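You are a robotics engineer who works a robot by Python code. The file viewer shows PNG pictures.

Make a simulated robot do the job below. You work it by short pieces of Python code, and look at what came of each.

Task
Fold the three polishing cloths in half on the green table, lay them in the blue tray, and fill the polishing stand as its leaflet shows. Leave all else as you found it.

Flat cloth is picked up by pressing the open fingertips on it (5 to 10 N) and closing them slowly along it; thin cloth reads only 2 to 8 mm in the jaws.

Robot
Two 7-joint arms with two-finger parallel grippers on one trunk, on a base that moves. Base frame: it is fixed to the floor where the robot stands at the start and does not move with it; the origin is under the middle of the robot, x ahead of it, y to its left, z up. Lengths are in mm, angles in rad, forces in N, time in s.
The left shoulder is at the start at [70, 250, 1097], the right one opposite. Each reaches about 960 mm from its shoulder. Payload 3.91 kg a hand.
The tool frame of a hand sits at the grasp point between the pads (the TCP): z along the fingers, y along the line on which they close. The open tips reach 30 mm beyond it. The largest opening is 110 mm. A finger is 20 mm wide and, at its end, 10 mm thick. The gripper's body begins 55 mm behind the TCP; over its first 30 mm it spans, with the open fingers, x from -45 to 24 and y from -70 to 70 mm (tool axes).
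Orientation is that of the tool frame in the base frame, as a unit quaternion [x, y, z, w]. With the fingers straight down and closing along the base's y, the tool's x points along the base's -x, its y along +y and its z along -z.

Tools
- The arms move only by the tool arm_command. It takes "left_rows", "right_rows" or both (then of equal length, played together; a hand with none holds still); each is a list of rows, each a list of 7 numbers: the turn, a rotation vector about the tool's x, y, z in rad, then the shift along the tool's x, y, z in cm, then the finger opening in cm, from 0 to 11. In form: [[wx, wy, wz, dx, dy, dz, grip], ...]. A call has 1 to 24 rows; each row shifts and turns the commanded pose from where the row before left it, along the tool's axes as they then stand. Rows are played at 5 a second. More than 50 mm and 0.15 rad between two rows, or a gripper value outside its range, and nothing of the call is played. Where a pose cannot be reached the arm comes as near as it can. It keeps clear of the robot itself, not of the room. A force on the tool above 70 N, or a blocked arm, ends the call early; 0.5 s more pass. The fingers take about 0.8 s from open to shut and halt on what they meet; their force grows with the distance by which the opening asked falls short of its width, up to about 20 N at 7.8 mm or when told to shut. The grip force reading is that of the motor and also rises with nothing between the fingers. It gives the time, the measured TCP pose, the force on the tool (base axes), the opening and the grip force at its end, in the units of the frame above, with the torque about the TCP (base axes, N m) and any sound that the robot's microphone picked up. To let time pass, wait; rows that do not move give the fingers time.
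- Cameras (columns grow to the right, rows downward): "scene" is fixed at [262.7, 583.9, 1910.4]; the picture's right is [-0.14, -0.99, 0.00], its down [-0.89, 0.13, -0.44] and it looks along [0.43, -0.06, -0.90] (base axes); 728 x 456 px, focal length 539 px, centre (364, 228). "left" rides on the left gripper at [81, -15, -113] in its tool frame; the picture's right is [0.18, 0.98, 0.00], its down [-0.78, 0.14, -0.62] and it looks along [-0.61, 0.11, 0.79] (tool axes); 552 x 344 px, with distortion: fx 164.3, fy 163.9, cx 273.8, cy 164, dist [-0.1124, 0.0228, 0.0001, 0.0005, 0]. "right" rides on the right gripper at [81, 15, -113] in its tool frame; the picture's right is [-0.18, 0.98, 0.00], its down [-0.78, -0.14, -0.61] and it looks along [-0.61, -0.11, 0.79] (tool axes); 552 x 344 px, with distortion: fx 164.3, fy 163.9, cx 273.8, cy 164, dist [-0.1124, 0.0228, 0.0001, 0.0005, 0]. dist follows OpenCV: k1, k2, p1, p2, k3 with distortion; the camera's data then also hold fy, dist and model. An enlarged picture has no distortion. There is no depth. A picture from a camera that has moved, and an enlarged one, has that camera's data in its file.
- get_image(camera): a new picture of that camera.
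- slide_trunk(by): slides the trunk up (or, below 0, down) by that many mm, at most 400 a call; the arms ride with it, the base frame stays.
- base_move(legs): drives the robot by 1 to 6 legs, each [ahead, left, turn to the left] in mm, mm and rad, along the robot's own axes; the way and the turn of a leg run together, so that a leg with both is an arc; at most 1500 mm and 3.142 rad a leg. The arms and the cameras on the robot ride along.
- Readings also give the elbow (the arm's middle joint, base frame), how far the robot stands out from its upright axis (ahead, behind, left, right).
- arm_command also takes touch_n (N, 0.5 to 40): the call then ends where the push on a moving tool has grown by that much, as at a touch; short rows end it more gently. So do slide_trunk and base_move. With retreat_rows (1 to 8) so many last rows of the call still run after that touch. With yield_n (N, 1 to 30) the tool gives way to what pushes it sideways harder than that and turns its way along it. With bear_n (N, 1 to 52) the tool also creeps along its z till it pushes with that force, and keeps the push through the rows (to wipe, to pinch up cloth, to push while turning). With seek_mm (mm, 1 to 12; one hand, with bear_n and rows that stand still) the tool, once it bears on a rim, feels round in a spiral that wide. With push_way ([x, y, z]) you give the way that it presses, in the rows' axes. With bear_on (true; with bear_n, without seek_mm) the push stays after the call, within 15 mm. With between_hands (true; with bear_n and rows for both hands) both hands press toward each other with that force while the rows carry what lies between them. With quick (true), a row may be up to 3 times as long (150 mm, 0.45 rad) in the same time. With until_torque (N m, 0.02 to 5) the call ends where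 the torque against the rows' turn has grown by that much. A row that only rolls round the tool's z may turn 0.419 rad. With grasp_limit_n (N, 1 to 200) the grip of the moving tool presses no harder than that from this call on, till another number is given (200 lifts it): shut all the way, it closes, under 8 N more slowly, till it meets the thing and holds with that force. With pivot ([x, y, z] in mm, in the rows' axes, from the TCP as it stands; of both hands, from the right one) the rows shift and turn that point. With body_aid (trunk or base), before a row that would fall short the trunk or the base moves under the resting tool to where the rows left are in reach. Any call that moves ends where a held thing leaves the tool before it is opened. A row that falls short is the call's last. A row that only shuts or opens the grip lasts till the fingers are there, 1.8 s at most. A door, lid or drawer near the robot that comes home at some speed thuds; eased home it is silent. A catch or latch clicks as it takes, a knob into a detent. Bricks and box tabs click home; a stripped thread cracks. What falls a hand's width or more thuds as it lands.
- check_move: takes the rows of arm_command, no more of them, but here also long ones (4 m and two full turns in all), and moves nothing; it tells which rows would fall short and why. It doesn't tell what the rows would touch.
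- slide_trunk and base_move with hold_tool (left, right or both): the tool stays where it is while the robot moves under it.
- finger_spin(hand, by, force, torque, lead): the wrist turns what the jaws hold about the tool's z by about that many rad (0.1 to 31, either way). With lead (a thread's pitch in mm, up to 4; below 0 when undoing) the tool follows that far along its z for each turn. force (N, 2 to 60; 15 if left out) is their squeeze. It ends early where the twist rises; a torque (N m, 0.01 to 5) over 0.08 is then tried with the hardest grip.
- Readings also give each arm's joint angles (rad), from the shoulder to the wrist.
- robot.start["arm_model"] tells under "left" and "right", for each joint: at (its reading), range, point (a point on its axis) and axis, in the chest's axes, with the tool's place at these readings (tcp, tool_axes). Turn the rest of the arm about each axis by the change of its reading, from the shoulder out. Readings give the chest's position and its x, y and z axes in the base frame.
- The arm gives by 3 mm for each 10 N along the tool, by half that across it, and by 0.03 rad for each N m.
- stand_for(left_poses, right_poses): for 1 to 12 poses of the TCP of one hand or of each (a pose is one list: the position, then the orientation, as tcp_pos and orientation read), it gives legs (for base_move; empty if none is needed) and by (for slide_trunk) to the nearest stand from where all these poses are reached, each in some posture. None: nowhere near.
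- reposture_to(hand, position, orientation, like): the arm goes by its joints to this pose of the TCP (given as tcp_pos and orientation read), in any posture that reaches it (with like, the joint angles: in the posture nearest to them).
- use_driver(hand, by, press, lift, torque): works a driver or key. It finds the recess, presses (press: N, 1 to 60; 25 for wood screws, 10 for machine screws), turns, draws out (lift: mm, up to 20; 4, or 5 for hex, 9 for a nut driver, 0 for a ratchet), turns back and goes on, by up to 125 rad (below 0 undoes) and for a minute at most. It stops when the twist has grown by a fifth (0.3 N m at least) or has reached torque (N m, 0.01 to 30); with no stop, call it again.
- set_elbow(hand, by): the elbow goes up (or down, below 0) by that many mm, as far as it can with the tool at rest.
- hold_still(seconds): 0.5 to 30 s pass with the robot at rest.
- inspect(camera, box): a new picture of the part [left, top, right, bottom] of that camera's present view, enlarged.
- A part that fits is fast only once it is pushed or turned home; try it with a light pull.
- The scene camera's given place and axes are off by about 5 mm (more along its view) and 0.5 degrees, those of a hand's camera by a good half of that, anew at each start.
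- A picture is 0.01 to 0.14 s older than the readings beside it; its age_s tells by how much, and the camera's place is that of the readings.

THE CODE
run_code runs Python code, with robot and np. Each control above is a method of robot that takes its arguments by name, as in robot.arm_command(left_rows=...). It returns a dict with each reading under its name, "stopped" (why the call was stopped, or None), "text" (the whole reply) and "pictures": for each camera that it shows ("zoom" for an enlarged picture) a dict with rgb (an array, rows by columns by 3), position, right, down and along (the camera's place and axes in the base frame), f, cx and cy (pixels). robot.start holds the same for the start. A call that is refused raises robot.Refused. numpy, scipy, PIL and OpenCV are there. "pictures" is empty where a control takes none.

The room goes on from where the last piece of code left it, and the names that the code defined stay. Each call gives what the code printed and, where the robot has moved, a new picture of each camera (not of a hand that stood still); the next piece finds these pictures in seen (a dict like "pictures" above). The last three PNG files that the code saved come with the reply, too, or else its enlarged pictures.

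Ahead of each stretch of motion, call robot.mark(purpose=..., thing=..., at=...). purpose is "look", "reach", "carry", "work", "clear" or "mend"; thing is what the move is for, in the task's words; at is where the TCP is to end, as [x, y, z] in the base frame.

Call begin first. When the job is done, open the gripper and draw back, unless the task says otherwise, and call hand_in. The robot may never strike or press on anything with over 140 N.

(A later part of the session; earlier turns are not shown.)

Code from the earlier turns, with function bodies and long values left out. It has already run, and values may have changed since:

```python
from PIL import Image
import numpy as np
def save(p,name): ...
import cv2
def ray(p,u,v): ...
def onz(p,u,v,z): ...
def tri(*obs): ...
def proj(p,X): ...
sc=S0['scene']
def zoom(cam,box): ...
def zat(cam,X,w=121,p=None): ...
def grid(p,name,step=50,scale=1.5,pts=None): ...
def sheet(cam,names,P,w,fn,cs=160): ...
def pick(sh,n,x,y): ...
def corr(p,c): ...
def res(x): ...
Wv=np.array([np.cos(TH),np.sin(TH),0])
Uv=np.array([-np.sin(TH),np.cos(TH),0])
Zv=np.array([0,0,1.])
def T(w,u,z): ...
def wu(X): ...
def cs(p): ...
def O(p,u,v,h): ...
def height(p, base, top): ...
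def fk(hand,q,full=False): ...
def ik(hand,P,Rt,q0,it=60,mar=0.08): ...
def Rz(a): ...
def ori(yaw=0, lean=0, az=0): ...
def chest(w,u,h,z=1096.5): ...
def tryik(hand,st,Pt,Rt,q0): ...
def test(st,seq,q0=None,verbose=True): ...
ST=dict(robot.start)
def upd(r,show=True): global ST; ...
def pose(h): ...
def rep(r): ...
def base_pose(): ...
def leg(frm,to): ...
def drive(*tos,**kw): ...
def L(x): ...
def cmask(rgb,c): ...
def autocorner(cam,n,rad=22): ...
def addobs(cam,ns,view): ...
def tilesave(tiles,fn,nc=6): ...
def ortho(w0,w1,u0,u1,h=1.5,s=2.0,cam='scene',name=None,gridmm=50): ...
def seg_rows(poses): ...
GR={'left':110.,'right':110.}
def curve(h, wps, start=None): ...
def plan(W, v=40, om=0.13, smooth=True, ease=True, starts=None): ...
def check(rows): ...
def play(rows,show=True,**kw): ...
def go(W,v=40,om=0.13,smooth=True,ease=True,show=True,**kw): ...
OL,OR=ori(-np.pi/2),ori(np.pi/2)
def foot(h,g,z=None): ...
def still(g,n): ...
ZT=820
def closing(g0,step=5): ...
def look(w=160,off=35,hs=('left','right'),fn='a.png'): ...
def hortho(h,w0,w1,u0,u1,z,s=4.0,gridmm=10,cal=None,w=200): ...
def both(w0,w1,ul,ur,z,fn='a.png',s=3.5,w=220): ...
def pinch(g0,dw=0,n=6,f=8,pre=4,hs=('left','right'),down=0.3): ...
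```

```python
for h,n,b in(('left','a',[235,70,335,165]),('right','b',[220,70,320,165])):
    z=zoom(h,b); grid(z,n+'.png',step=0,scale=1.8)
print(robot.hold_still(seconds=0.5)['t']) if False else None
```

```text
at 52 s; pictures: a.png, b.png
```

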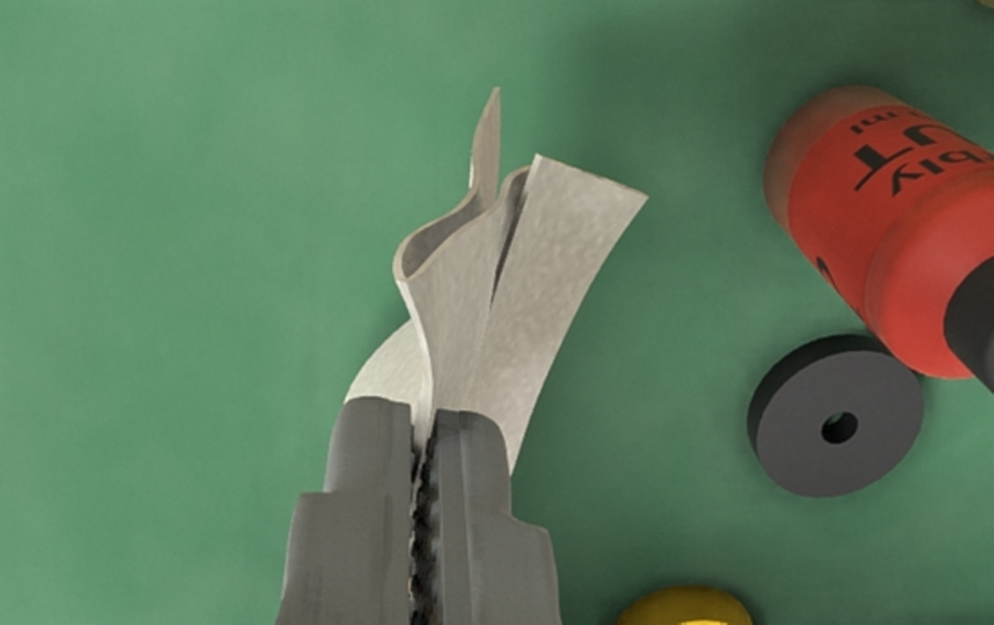

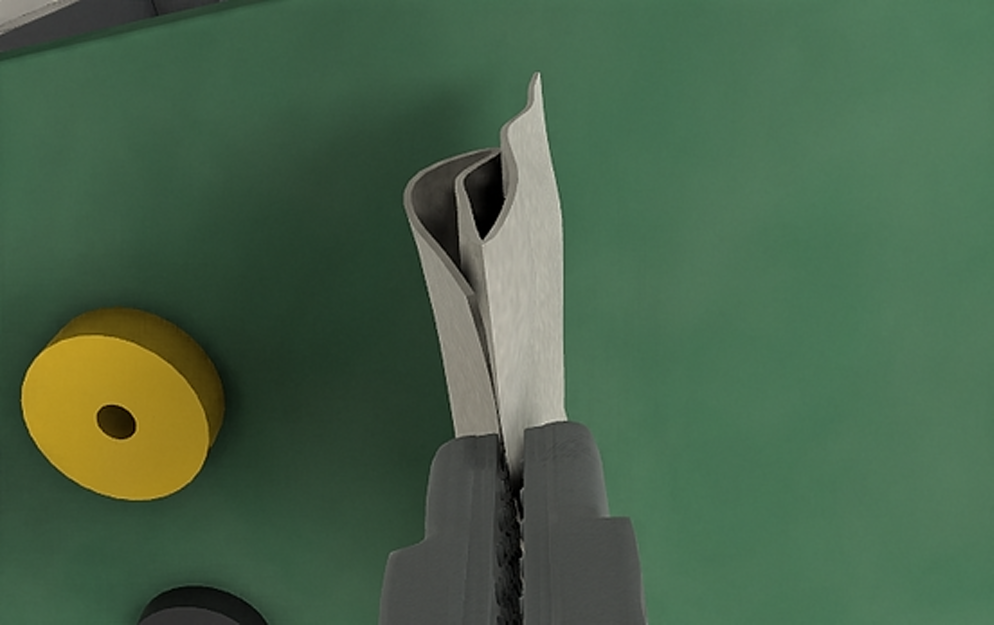

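```python
robot.mark(purpose='mend',thing='white polishing cloth',at=L(T(585,-48,853)))
r=go({'left':[((684,126,975),OL,0),((664,126,948),OL,0),((620,126,892),OL,0),((582,126,852),OL,0)],'right':[((684,-48,977),OR,0),((664,-48,950),OR,0),((620,-48,894),OR,0),((582,-48,854),OR,0)]},v=14)
zs_=look(150,35,fn='b.png')
both(550,730,126,-48,ZT+4)
```

```text
t 55.2 stopped None
  left [581.5 126.1 851.9] F [ 0.4 -0.1  0.5] g 2.2 20.1 q [ 1.78  0.12 -1.95  1.67  1.76 -1.2  -0.11]
  right [582.  -47.6 853.8] F [0.5 0.3 0.7] g 2.2 19.5 q [ 1.91  0.84 -2.14  2.01  1.64 -1.2  -0.47]
  | left joints allow a turn about the tool's z of: [2.793, -3.491] | right joints allow a turn about the tool's z of: [3.491, -2.443]
at 55 s; pictures: scene, right, left, b.png, a.png
```

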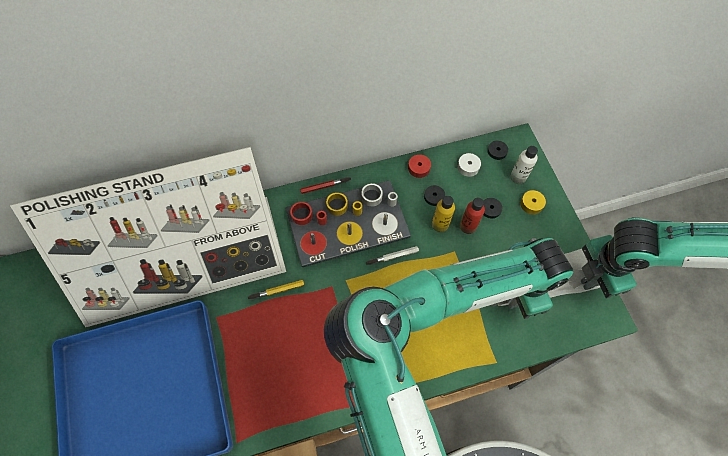

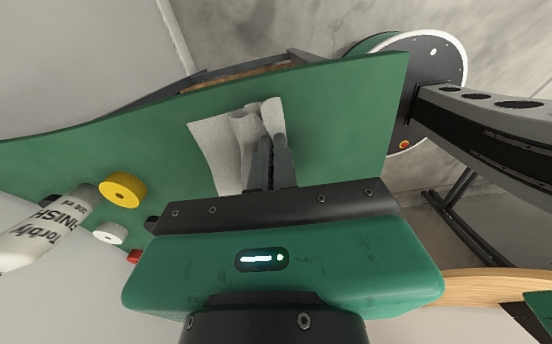

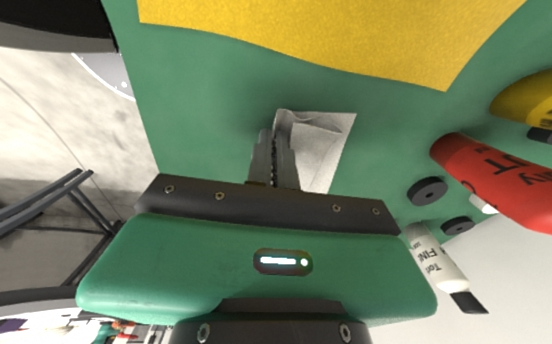

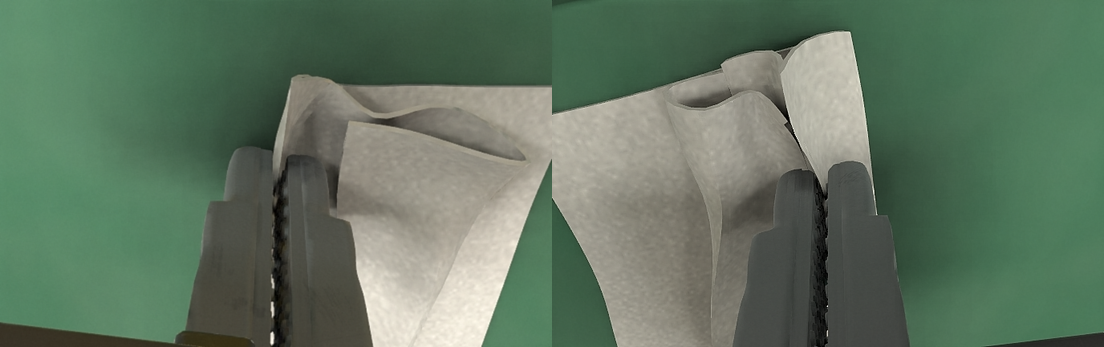

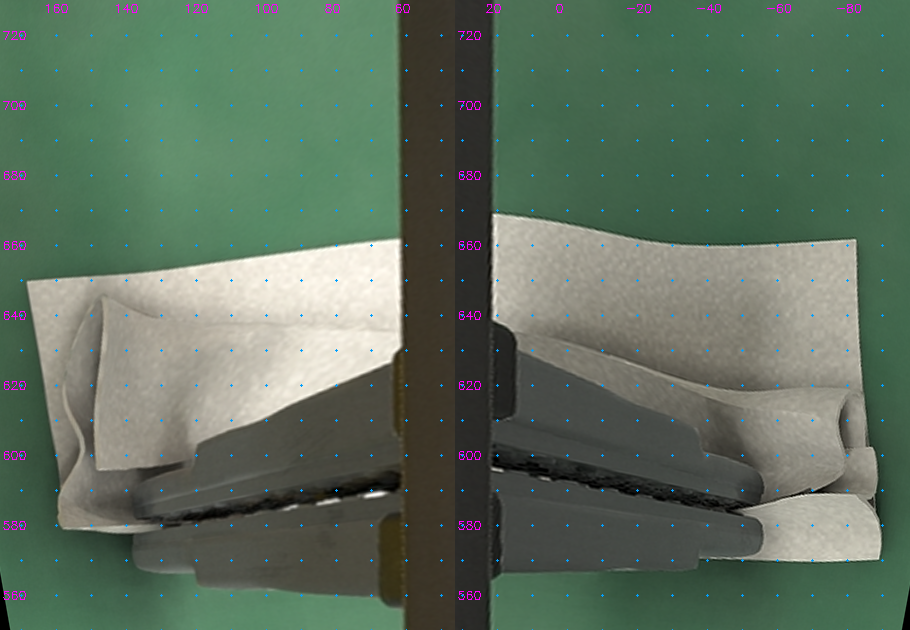

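```python
r=go({'left':[((570,127,861),OL,0),((530,127,860),OL,0),((520,127,854),OL,0)],'right':[((570,-48,863),OR,0),((530,-48,862),OR,0),((520,-48,856),OR,0)]},v=10)
zs_=look(150,35,fn='b.png')
both(500,680,126,-48,ZT+4)
```

```text
t 57.4 stopped None
  left [519.9 125.9 853.3] F [0.1 0.1 0. ] g 2.2 19.5 q [ 1.82  0.11 -1.96  1.84  1.73 -1.17  0.08]
  right [520.5 -47.9 855.4] F [ 0.2 -0.   0.2] g 2.2 20.3 q [ 1.94  0.92 -2.16  2.2   1.59 -1.21 -0.35]
  | left joints allow a turn about the tool's z of: [2.967, -3.316] | right joints allow a turn about the tool's z of: [3.316, -2.618]
at 57 s; pictures: scene, right, left, b.png, a.png
```

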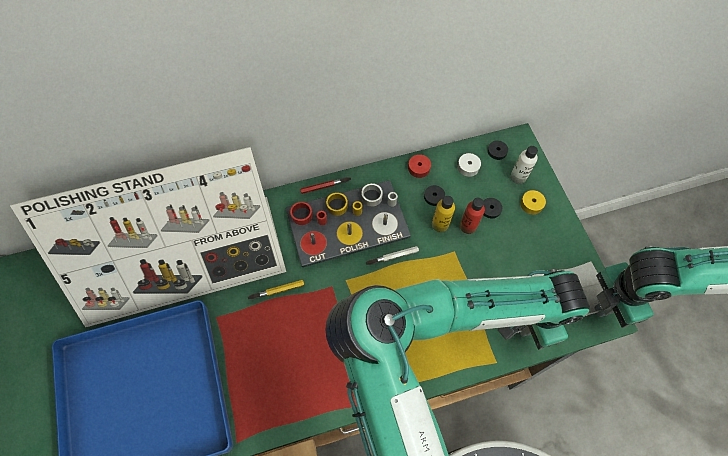

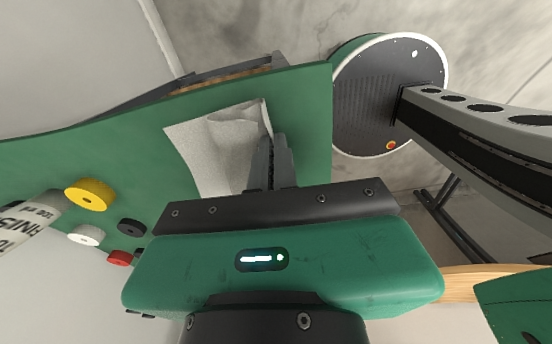

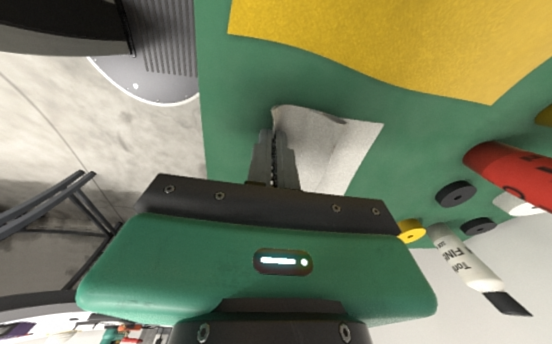

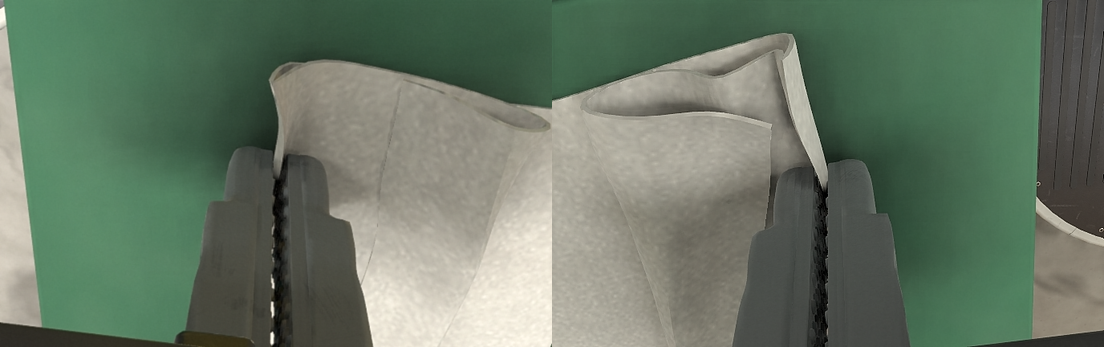

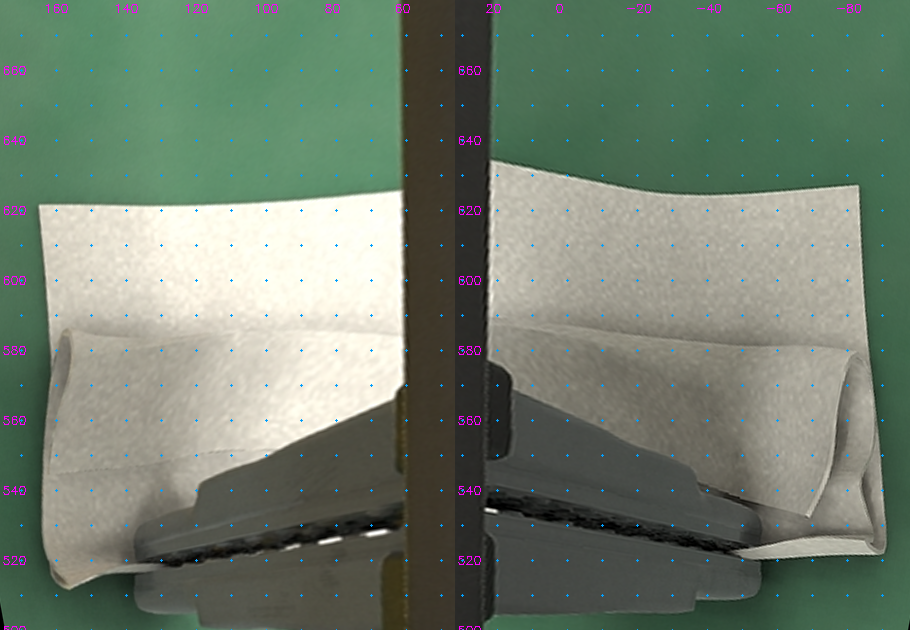

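```python
r=go({'left':[((540,127.5,885),OL,0),((590,129,950),OL,0),((630,129,1000),OL,0)],'right':[((540,-49,887),OR,0),((590,-51,952),OR,0),((630,-51,1002),OR,0)]},v=25)
zs_=[zoom('left',[225,65,335,165]),zoom('right',[215,65,325,165])]; Image.fromarray(np.hstack([z['rgb'] for z in zs_])).save('b.png')
save(zat('scene',T(630,40,900),190),'a.png')
```

```text
t 59.7 stopped None
  left [ 628.3  127.9 1002.3] F [-0.5 -5.8 -0.3] g 2.2 20.4 q [ 1.95  0.14 -1.8   1.51  1.95 -1.42 -0.27]
  right [ 627.8  -49.8 1004.2] F [0.2 5.9 0. ] g 2.2 19.7 q [ 2.1   0.81 -2.01  1.84  1.91 -1.44 -0.64]
  | left joints allow a turn about the tool's z of: [2.793, -3.665] | right joints allow a turn about the tool's z of: [3.84, -2.269]
at 60 s; pictures: scene, right, left, b.png, a.png
```

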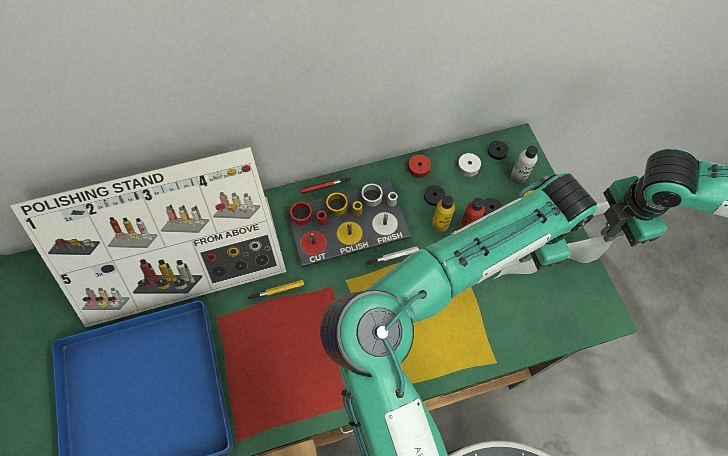

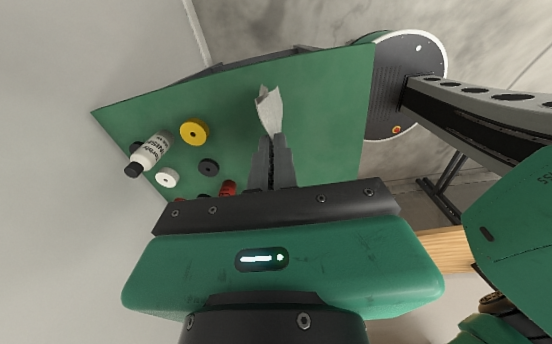

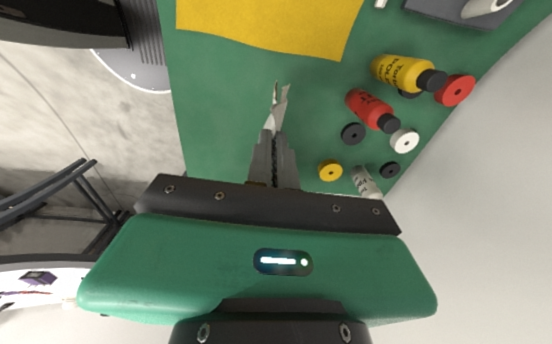

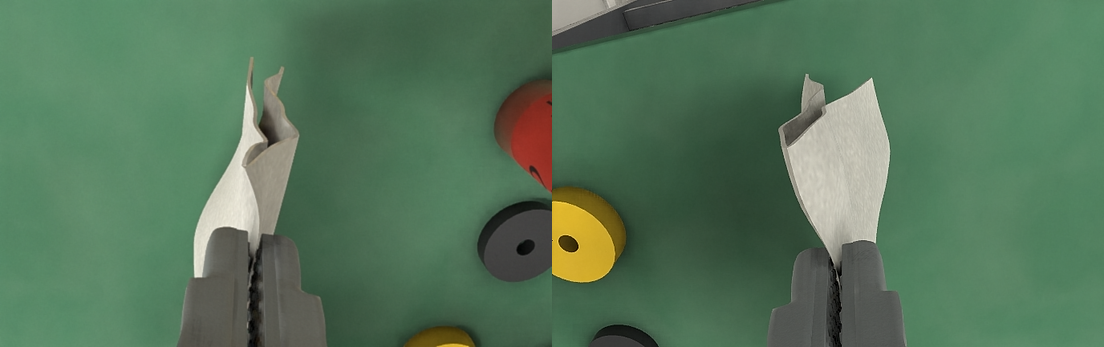

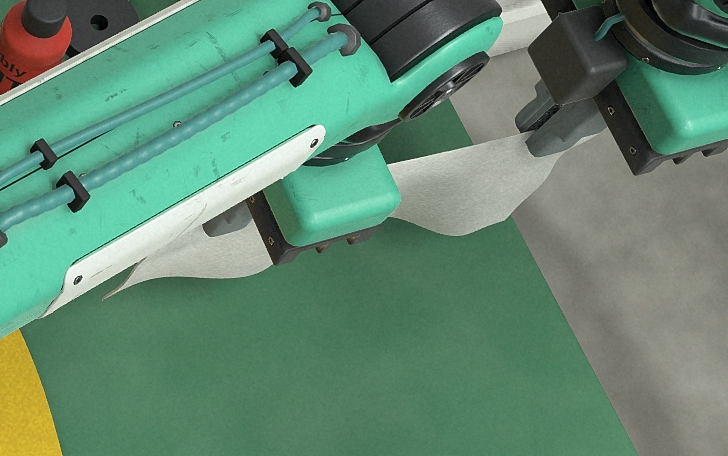

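```python
robot.mark(purpose='work',thing='white polishing cloth',at=L(T(545,126,860)))
def pair(pts,ul,ur,g=0,lean=None,dz=2):
    W={'left':[],'right':[]}
    for i,p in enumerate(pts):
        l=0 if lean is None else lean[i]; du=p[2] if len(p)>2 else 0
        off=np.array([-30*np.sin(l),0,30*np.cos(l)])   # p is the fingertip place: (w, height over table)
        gi=g[i] if isinstance(g,(list,tuple)) else g
        W['left'].append((np.array([p[0],ul+du,ZT-1+p[1]])+off,ori(-np.pi/2,l),gi)); W['right'].append((np.array([p[0],ur+du,ZT-1+dz+p[1]])+off,ori(np.pi/2,l),gi))
    return W
r=go(pair([(690,150),(700,132),(680,105),(615,52),(560,18),(545,11)],127,-44),v=18)
zs_=look(150,35,fn='b.png')
both(520,700,126,-45,ZT+4)
```

```text
t 64.0 stopped None
  left [544.4 129.7 859. ] F [-0.2 -1.7 -0.3] g 2.2 20.6 q [ 1.81  0.12 -1.95  1.78  1.75 -1.2   0.  ]
  right [545.4 -46.2 860.4] F [0.1 1.7 0.1] g 2.2 20.3 q [ 1.95  0.88 -2.16  2.13  1.62 -1.21 -0.4 ]
  | left joints allow a turn about the tool's z of: [2.967, -3.491] | right joints allow a turn about the tool's z of: [3.491, -2.443]
at 64 s; pictures: scene, right, left, b.png, a.png
```

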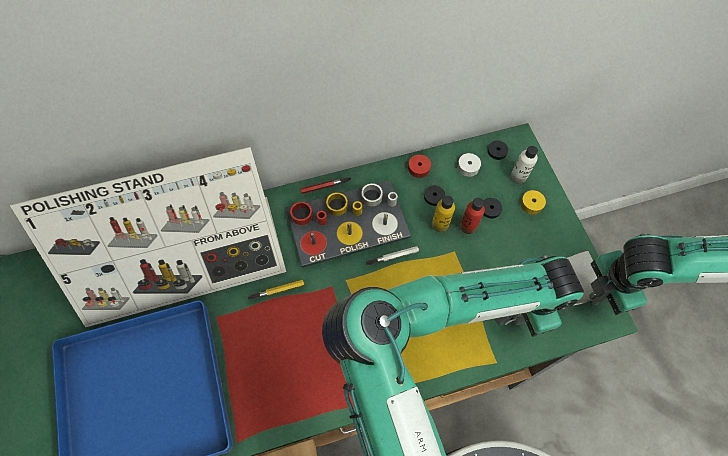

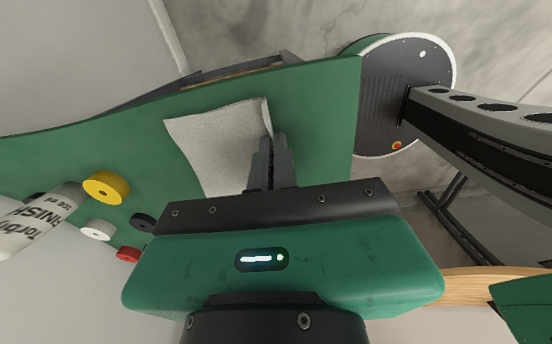

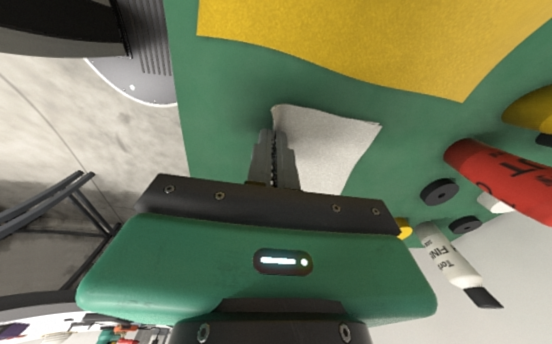

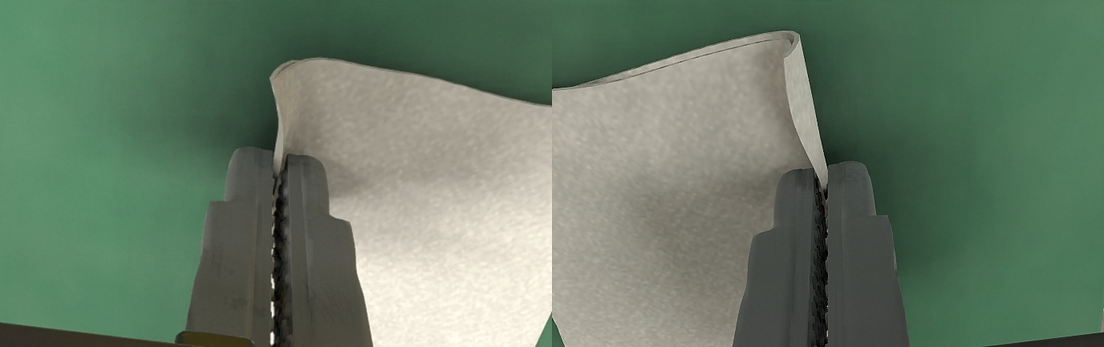

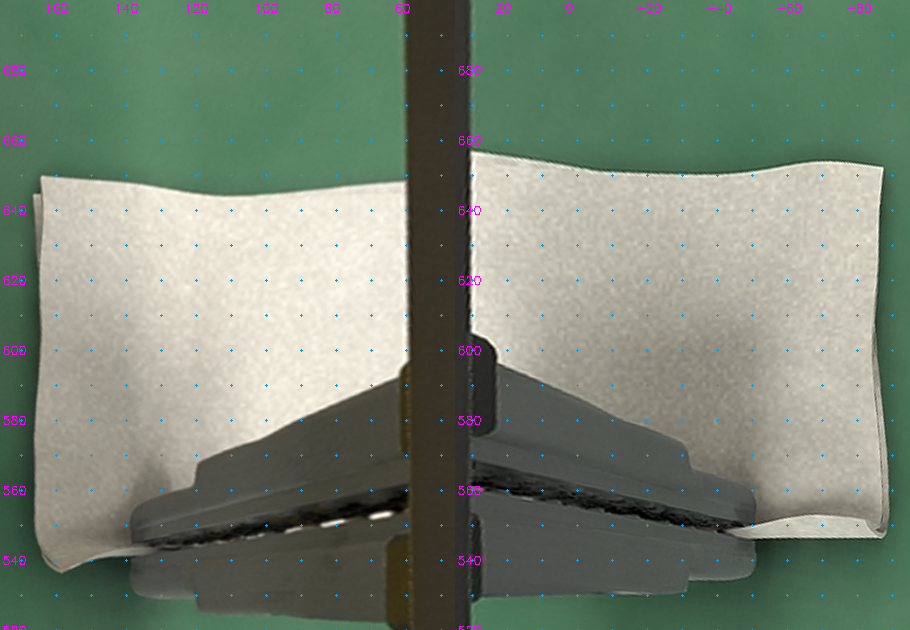

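```python
def cpose(h):
    p,r=pose(h); F=np.array(ST[h+'_force']); 
    return (p-0.35*F if np.linalg.norm(F)>1.2 else p),r
def curve(h,wps,start=None):
    p,r=start or cpose(h); P=[p];Rs=[r];G=[GR[h]]
    for w in wps:
        P.append(T(*w[0])); Rs.append(Rs[-1] if len(w)<2 or w[1] is None else w[1]); G.append(G[-1] if len(w)<3 or w[2] is None else w[2])
    return np.array(P),Rs,np.array(G,float)
robot.mark(purpose='clear',thing='white polishing cloth',at=L(T(540,129,900)))
r=play({'left_rows':still(50,1),'right_rows':still(50,1)},show=False)
robot.mark(purpose='reach',thing='yellow polishing cloth',at=L(T(604,413,866)))
r=go({'left':[((543,135,900),OL,50),((580,330,915),OL,50),((603,413,868),OL,50)],'right':[((544,-40,900),OR,50),((582,155,915),OR,50),((607,238,868),OR,50)]},v=[25,45,30])
_=ortho(480,720,-110,230,name='b.png',s=2.5)
both(465,750,413,238,ZT+1,s=2.6,w=330)
```

```text
t 68.9 stopped None
  left [603.  412.3 866.8] F [-0.2  0.1 -0.1] g 49.6 0.0 q [ 1.88  0.78 -2.06  1.95  1.67 -1.24 -0.48]
  right [606.6 237.6 868. ] F [ 0.1 -0.   0.2] g 49.9 0.1 q [ 1.82  0.16 -1.97  1.65  1.8  -1.2  -0.17]
  | left joints allow a turn about the tool's z of: [2.443, -3.491] | right joints allow a turn about the tool's z of: [3.665, -2.793]
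at 69 s; pictures: scene, right, left, b.png, a.png
```

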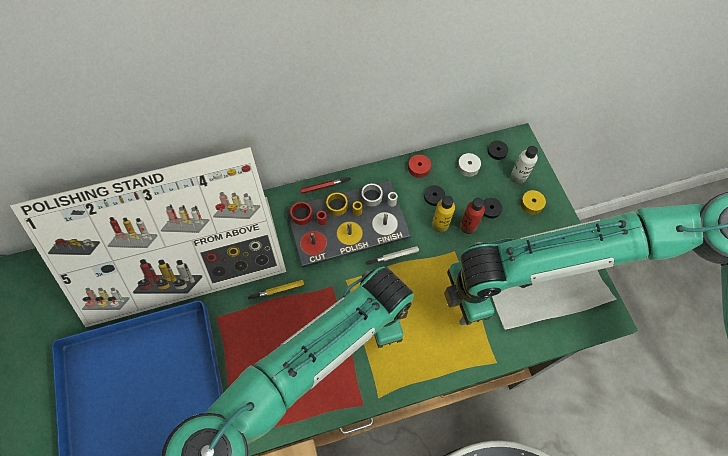

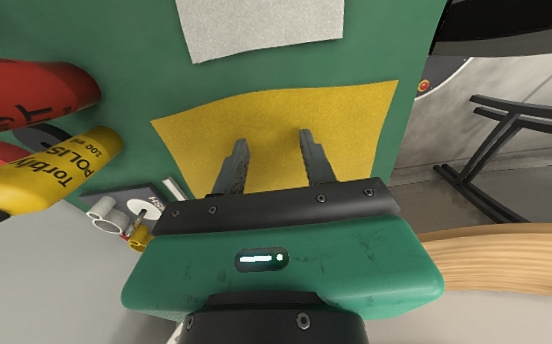

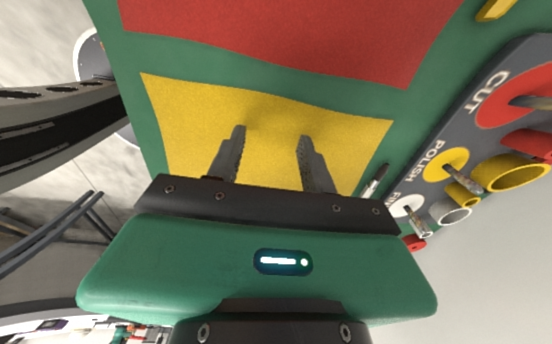

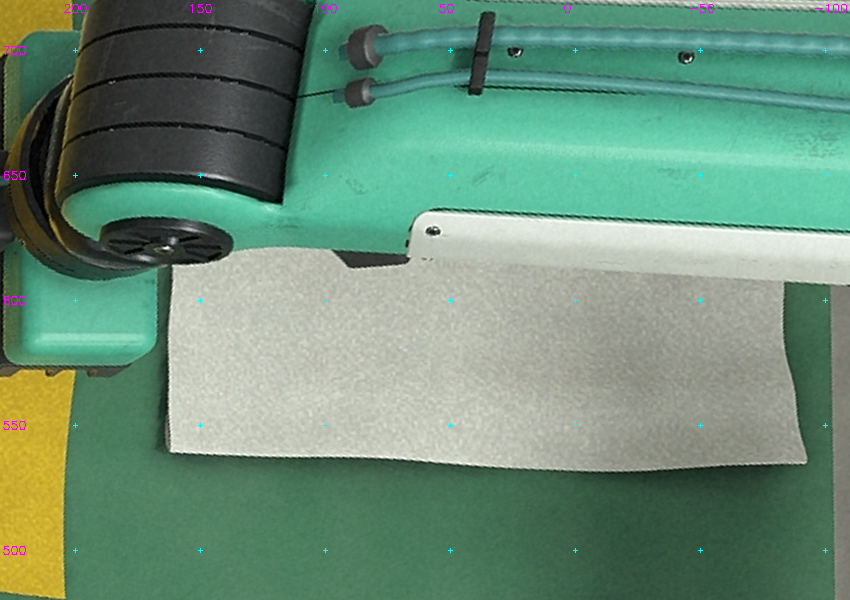

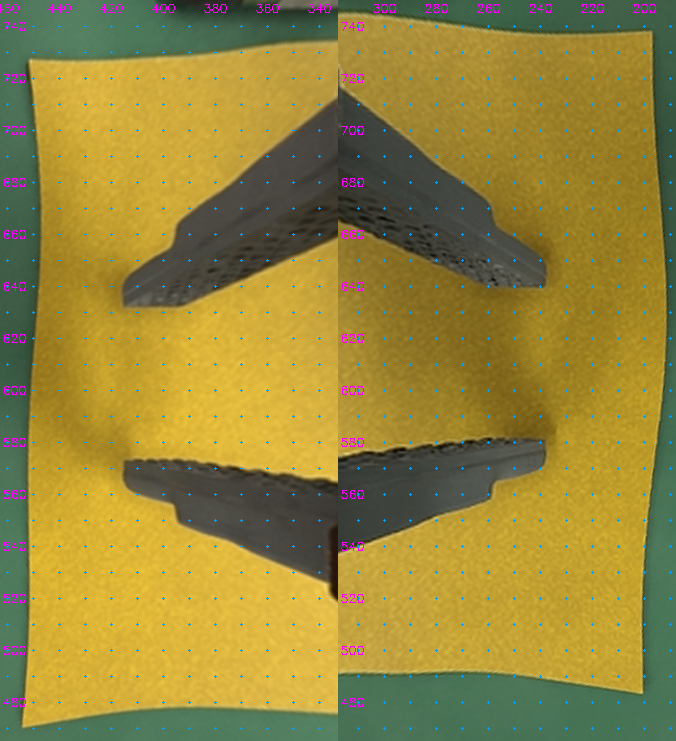

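```python
robot.mark(purpose='work',thing='yellow polishing cloth',at=L(T(604,413,850)))
r=go({'left':[((604,412,855),OL,50)],'right':[((610.5,237,856),OR,50)]},v=8,ease=False,show=False)
r=pinch(50,0,n=8)
zs_=look(170,35,fn='b.png')
```

```text
t 78.0 stopped None
  left [604.1 411.4 849. ] F [-1.   0.6  9.8] g 5.8 3.5 q [ 1.83  0.78 -2.06  1.93  1.65 -1.22 -0.48]
  right [610.6 237.2 850.5] F [2.  1.3 6.4] g 6.1 1.9 q [ 1.78  0.16 -1.97  1.63  1.77 -1.19 -0.18]
  | left joints allow a turn about the tool's z of: [2.443, -3.491] | right joints allow a turn about the tool's z of: [3.491, -2.793]
at 78 s; pictures: scene, right, left, b.png
```

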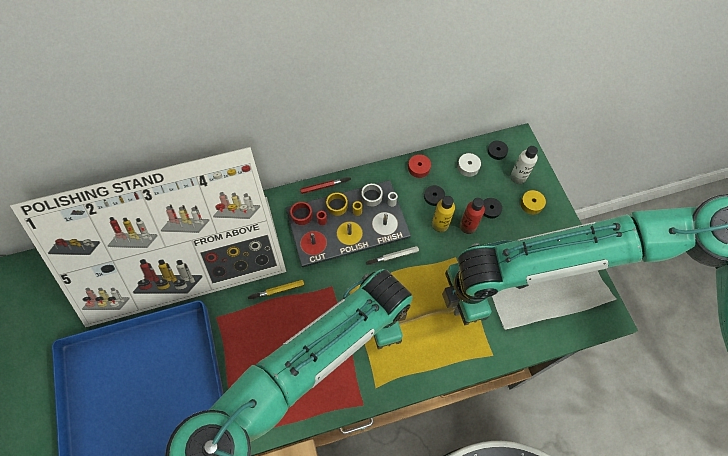

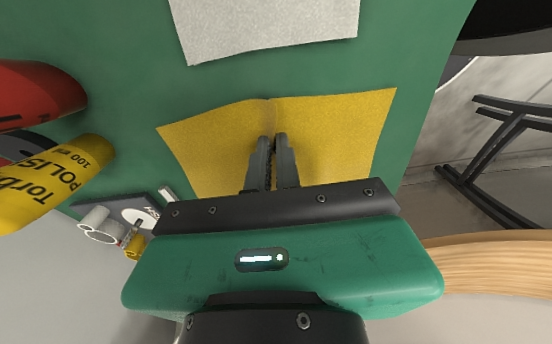

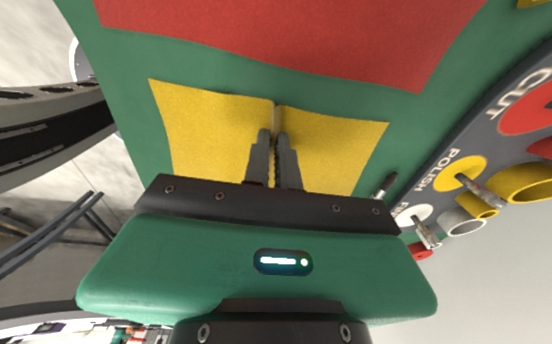

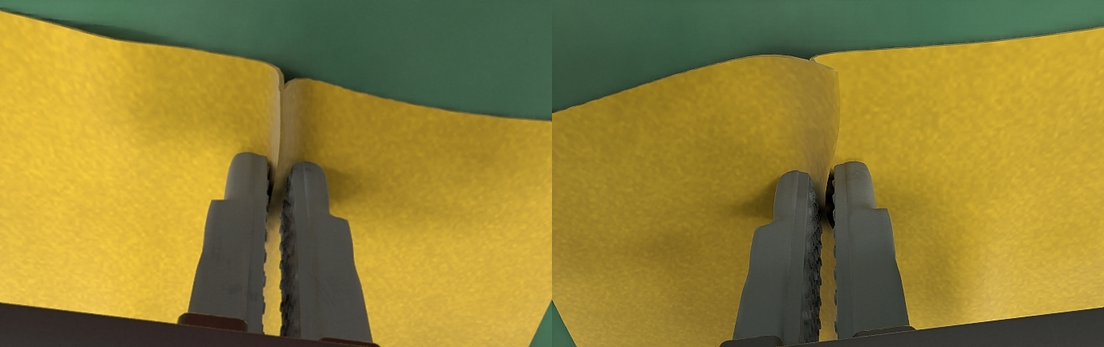

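```python
def pair(pts,ul,ur,g=0,lean=None,dz=1.5,dw=(0,0)):
    W={'left':[],'right':[]}
    for i,p in enumerate(pts):
        l=0 if lean is None else lean[i]; du=p[2] if len(p)>2 else 0
        off=np.array([-30*np.sin(l),0,30*np.cos(l)])
        gi=g[i] if isinstance(g,(list,tuple)) else g
        W['left'].append((np.array([p[0]+dw[0],ul+du,ZT-1+p[1]])+off,ori(-np.pi/2,l),gi)); W['right'].append((np.array([p[0]+dw[1],ur+du,ZT-1+dz+p[1]])+off,ori(np.pi/2,l),gi))
    return W
r=go(pair([(607,14),(612,95),(645,138),(690,140)],411,237.3,dw=(-3,3)),v=[7,22,22,22])
zs_=[zoom('left',[225,65,335,165]),zoom('right',[215,65,325,165])]; Image.fromarray(np.hstack([z['rgb'] for z in zs_])).save('b.png')
save(zat('scene',T(680,325,900),190),'a.png')
```

```text
t 80.9 stopped None
  left [685.7 411.6 988.5] F [-0.2  0.   0. ] g 2.2 20.1 q [ 1.98  0.68 -1.94  1.64  1.87 -1.46 -0.69]
  right [694.5 238.1 988.8] F [-0.4  0.3  0. ] g 2.2 20.2 q [ 1.9   0.12 -1.84  1.31  1.95 -1.45 -0.45]
  | left joints allow a turn about the tool's z of: [2.269, -3.84] | right joints allow a turn about the tool's z of: [3.84, -2.443]
at 81 s; pictures: scene, right, left, b.png, a.png
```

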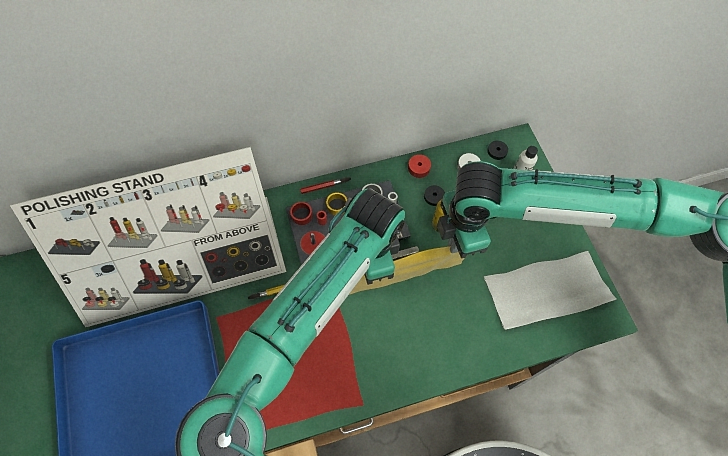

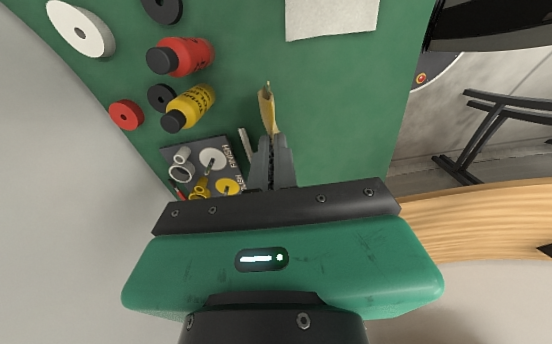

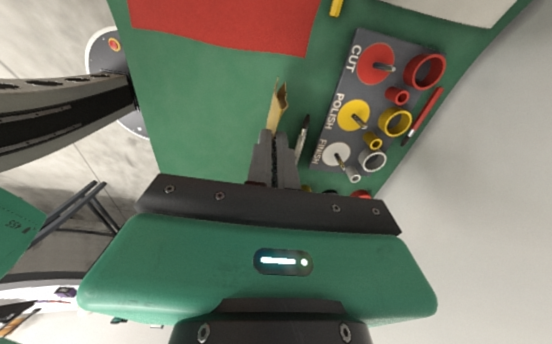

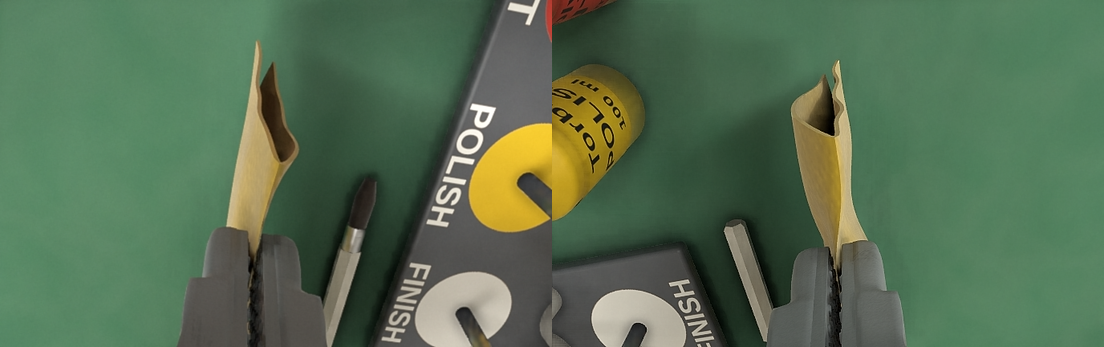

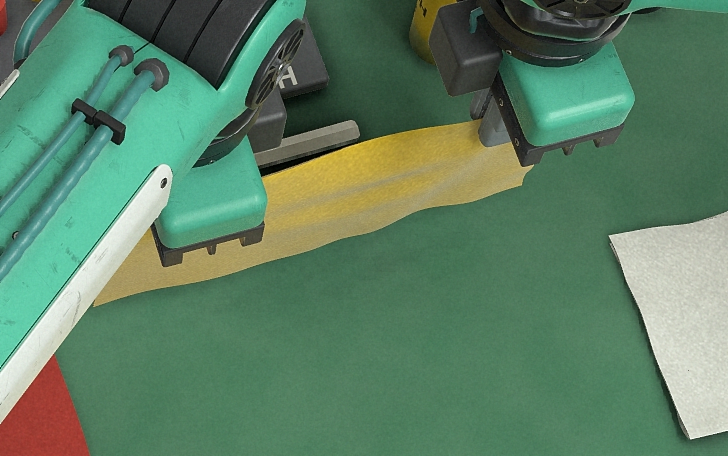

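```python
r=go(pair([(688,118),(672,100),(612,52),(560,20),(545,13)],411.3,237.6,dw=(-3,3),lean=[0,0.03,0.15,0.3,0.35]),v=18)
zs_=look(150,35,fn='b.png')
both(520,700,411,237,ZT+4)
```

```text
t 85.9 stopped None
  left [531.7 409.2 860.6] F [-0.4  0.1 -0.2] g 2.2 19.2 q [ 1.88  0.91 -2.11  2.35  1.13 -1.19 -0.04]
  right [537.9 237.1 861.9] F [-0.1  0.2  0.6] g 2.2 20.0 q [ 1.93  0.11 -2.05  2.01  1.36 -1.13  0.37]
  | left joints allow a turn about the tool's z of: [3.142, -3.142] | right joints allow a turn about the tool's z of: [3.142, -3.316]
at 86 s; pictures: scene, right, left, b.png, a.png
```

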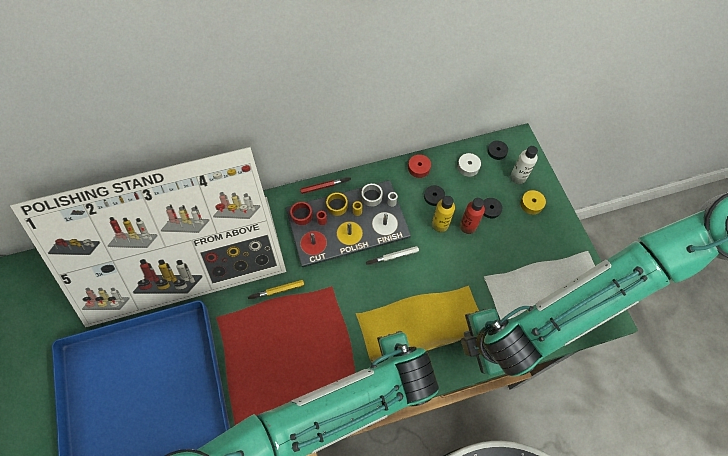

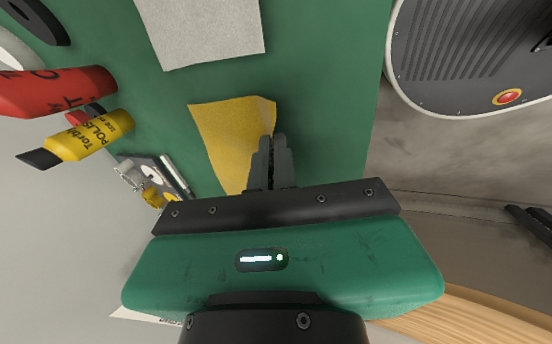

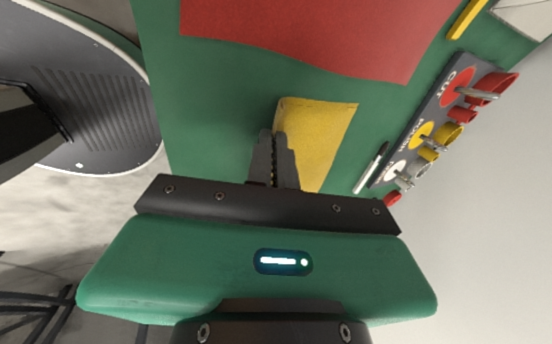

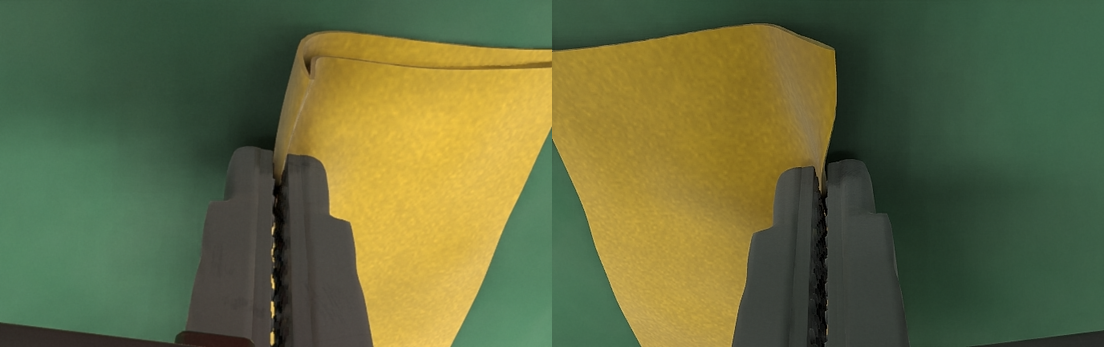

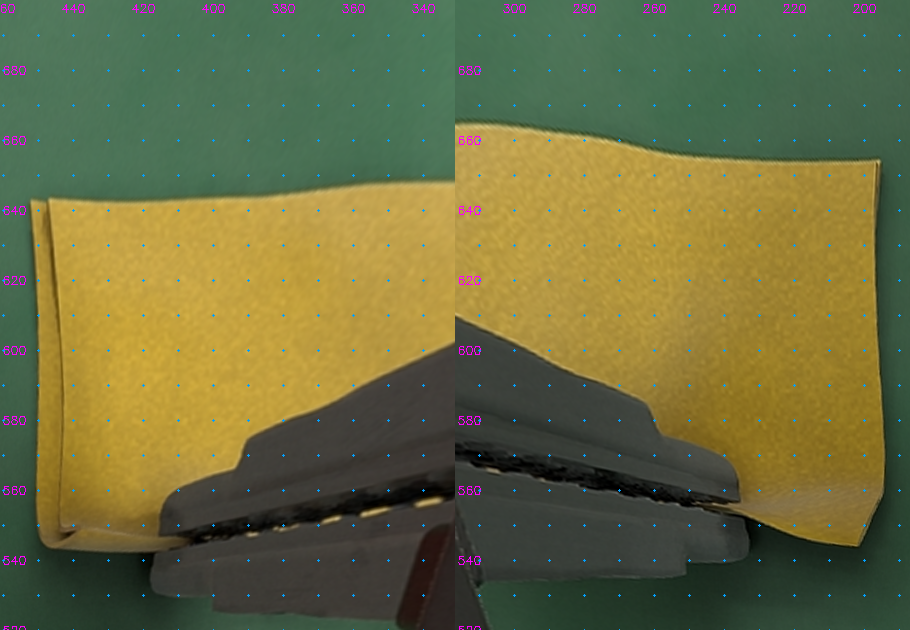

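```python
qL=np.array(ST['left_joint angles']);qR=np.array(ST['right_joint angles'])
def test(st,seq,q0=None,hw=87):
    ql,qr=q0 or (qL,qR)
    for nm,w,uc,h,lean in seq:
        w=w-30*np.sin(lean); z=ZT+h+30*np.cos(lean)
        ql,el,al,eL,_=tryik('left',st,(w,uc+hw,z),ori(-np.pi/2,lean),ql); qr,er,ar,eR,_=tryik('right',st,(w,uc-hw,z),ori(np.pi/2,lean),qr)
        print(nm,'L',round(el),ql,eL.round(),'R',round(er),qr,eR.round())
    return ql,qr
for st in [(200,280,0.7),(230,280,0.8)]:
    print(st); test(st,[('r0',602,608,0,0),('r1',690,608,140,0),('r2',545,608,13,0.2),('t',735,889,150,0.4),('t',590,889,20,0.4),('t',505,889,25,0.15)])
for z in (1000,1030,1060): print(z,wu(onz(cs(sc),10,205,z)),wu(onz(cs(sc),250,148,z)))
robot.mark(purpose='clear',thing='yellow polishing cloth',at=L(T(525,409,920)))
r=play({'left_rows':still(50,1),'right_rows':still(50,1)},show=False)
r=go({'left':[((522,409,915),ori(-np.pi/2,0.2),50)],'right':[((528,237,915),ori(np.pi/2,0.2),50)]},v=25)
grid(robot.get_image(camera='right')['pictures']['right'],'a.png',scale=2)
```

```text
(200, 280, 0.7)
r0 L 0 [ 1.78  0.37 -2.    1.7   1.74 -1.2  -1.02] [ 296.  858. 1171.] R 0 [ 1.87  0.46 -2.07  2.07  1.65 -1.13  0.66] [ 791.  243. 1195.]
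r1 L 0 [ 1.91  0.21 -1.87  1.35  1.95 -1.43 -1.2 ] [ 341.  810. 1224.] R 0 [ 2.07  0.6  -1.97  1.91  1.93 -1.35  0.32] [ 785.  170. 1252.]
r2 L 0 [ 1.87  0.57 -2.06  2.02  1.52 -1.02 -0.84] [ 219.  889. 1190.] R 0 [ 1.98  0.22 -2.1   2.17  1.57 -1.17  1.  ] [ 742.  319. 1245.]
t L 0 [ 1.78  0.37 -1.84  0.82  1.96 -1.18 -1.87] [ 299.  857. 1171.] R 0 [ 1.92 -0.15 -2.04  0.92  1.76 -1.44  0.12] [ 654.  435. 1223.]
t L 0 [ 1.72  0.77 -1.97  1.4   1.79 -0.91 -1.71] [ 151.  914. 1136.] R 0 [ 1.82 -0.29 -2.1   1.13  1.7  -1.33  0.5 ] [ 614.  476. 1180.]
t L 0 [ 1.82  0.84 -2.05  1.49  1.79 -1.15 -1.69] [ 119.  915. 1158.] R 0 [ 1.79 -0.29 -1.97  1.15  1.83 -1.32  0.51] [ 615.  478. 1171.]
(230, 280, 0.8)
r0 L 0 [ 1.78  0.3  -1.99  1.71  1.74 -1.2  -1.04] [ 293.  852. 1171.] R 0 [ 1.88  0.52 -2.09  2.18  1.6  -1.13  0.81] [ 830.  276. 1198.]
r1 L 0 [ 1.91  0.14 -1.85  1.37  1.95 -1.43 -1.22] [ 339.  804. 1225.] R 0 [ 2.12  0.71 -2.    2.05  1.92 -1.35  0.44] [ 828.  185. 1254.]
r2 L 0 [ 1.85  0.51 -2.04  2.02  1.53 -1.01 -0.87] [ 214.  881. 1190.] R 0 [ 1.99  0.25 -2.1   2.26  1.55 -1.18  1.15] [ 771.  363. 1248.]
t L 0 [ 1.76  0.28 -1.81  0.81  1.96 -1.19 -1.9 ] [ 302.  848. 1168.] R 0 [ 1.97 -0.01 -2.06  1.12  1.76 -1.44  0.27] [ 703.  442. 1244.]
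t L 0 [ 1.7   0.69 -1.93  1.38  1.8  -0.92 -1.75] [ 152.  904. 1133.] R 0 [ 1.85 -0.21 -2.11  1.26  1.7  -1.34  0.62] [ 652.  498. 1195.]
t L 0 [ 1.79  0.76 -2.02  1.47  1.79 -1.15 -1.73] [ 121.  904. 1157.] R 0 [ 1.81 -0.21 -1.98  1.27  1.82 -1.31  0.63] [ 652.  501. 1182.]
1000 [ 990.55 1040.14 1000.  ] [ 995.88  576.59 1000.  ]
1030 [ 969.26 1023.64 1030.  ] [ 974.42  575.3  1030.  ]
1060 [ 947.98 1007.15 1060.  ] [ 952.96  574.01 1060.  ]
t 88.1 stopped None
  left [522.3 408.9 914.7] F [-0.1 -0.1 -0.1] g 49.9 0.1 q [ 2.    0.92 -2.04  2.31  1.48 -1.27 -0.2 ]
  right [527.7 236.6 914.8] F [-0.1  0.2  0.4] g 49.9 0.1 q [ 1.99  0.17 -1.95  1.98  1.63 -1.17  0.2 ]
  | left joints allow a turn about the tool's z of: [2.793, -3.142] | right joints allow a turn about the tool's z of: [2.793, -3.142]
at 88 s; pictures: scene, right, left, a.png
```

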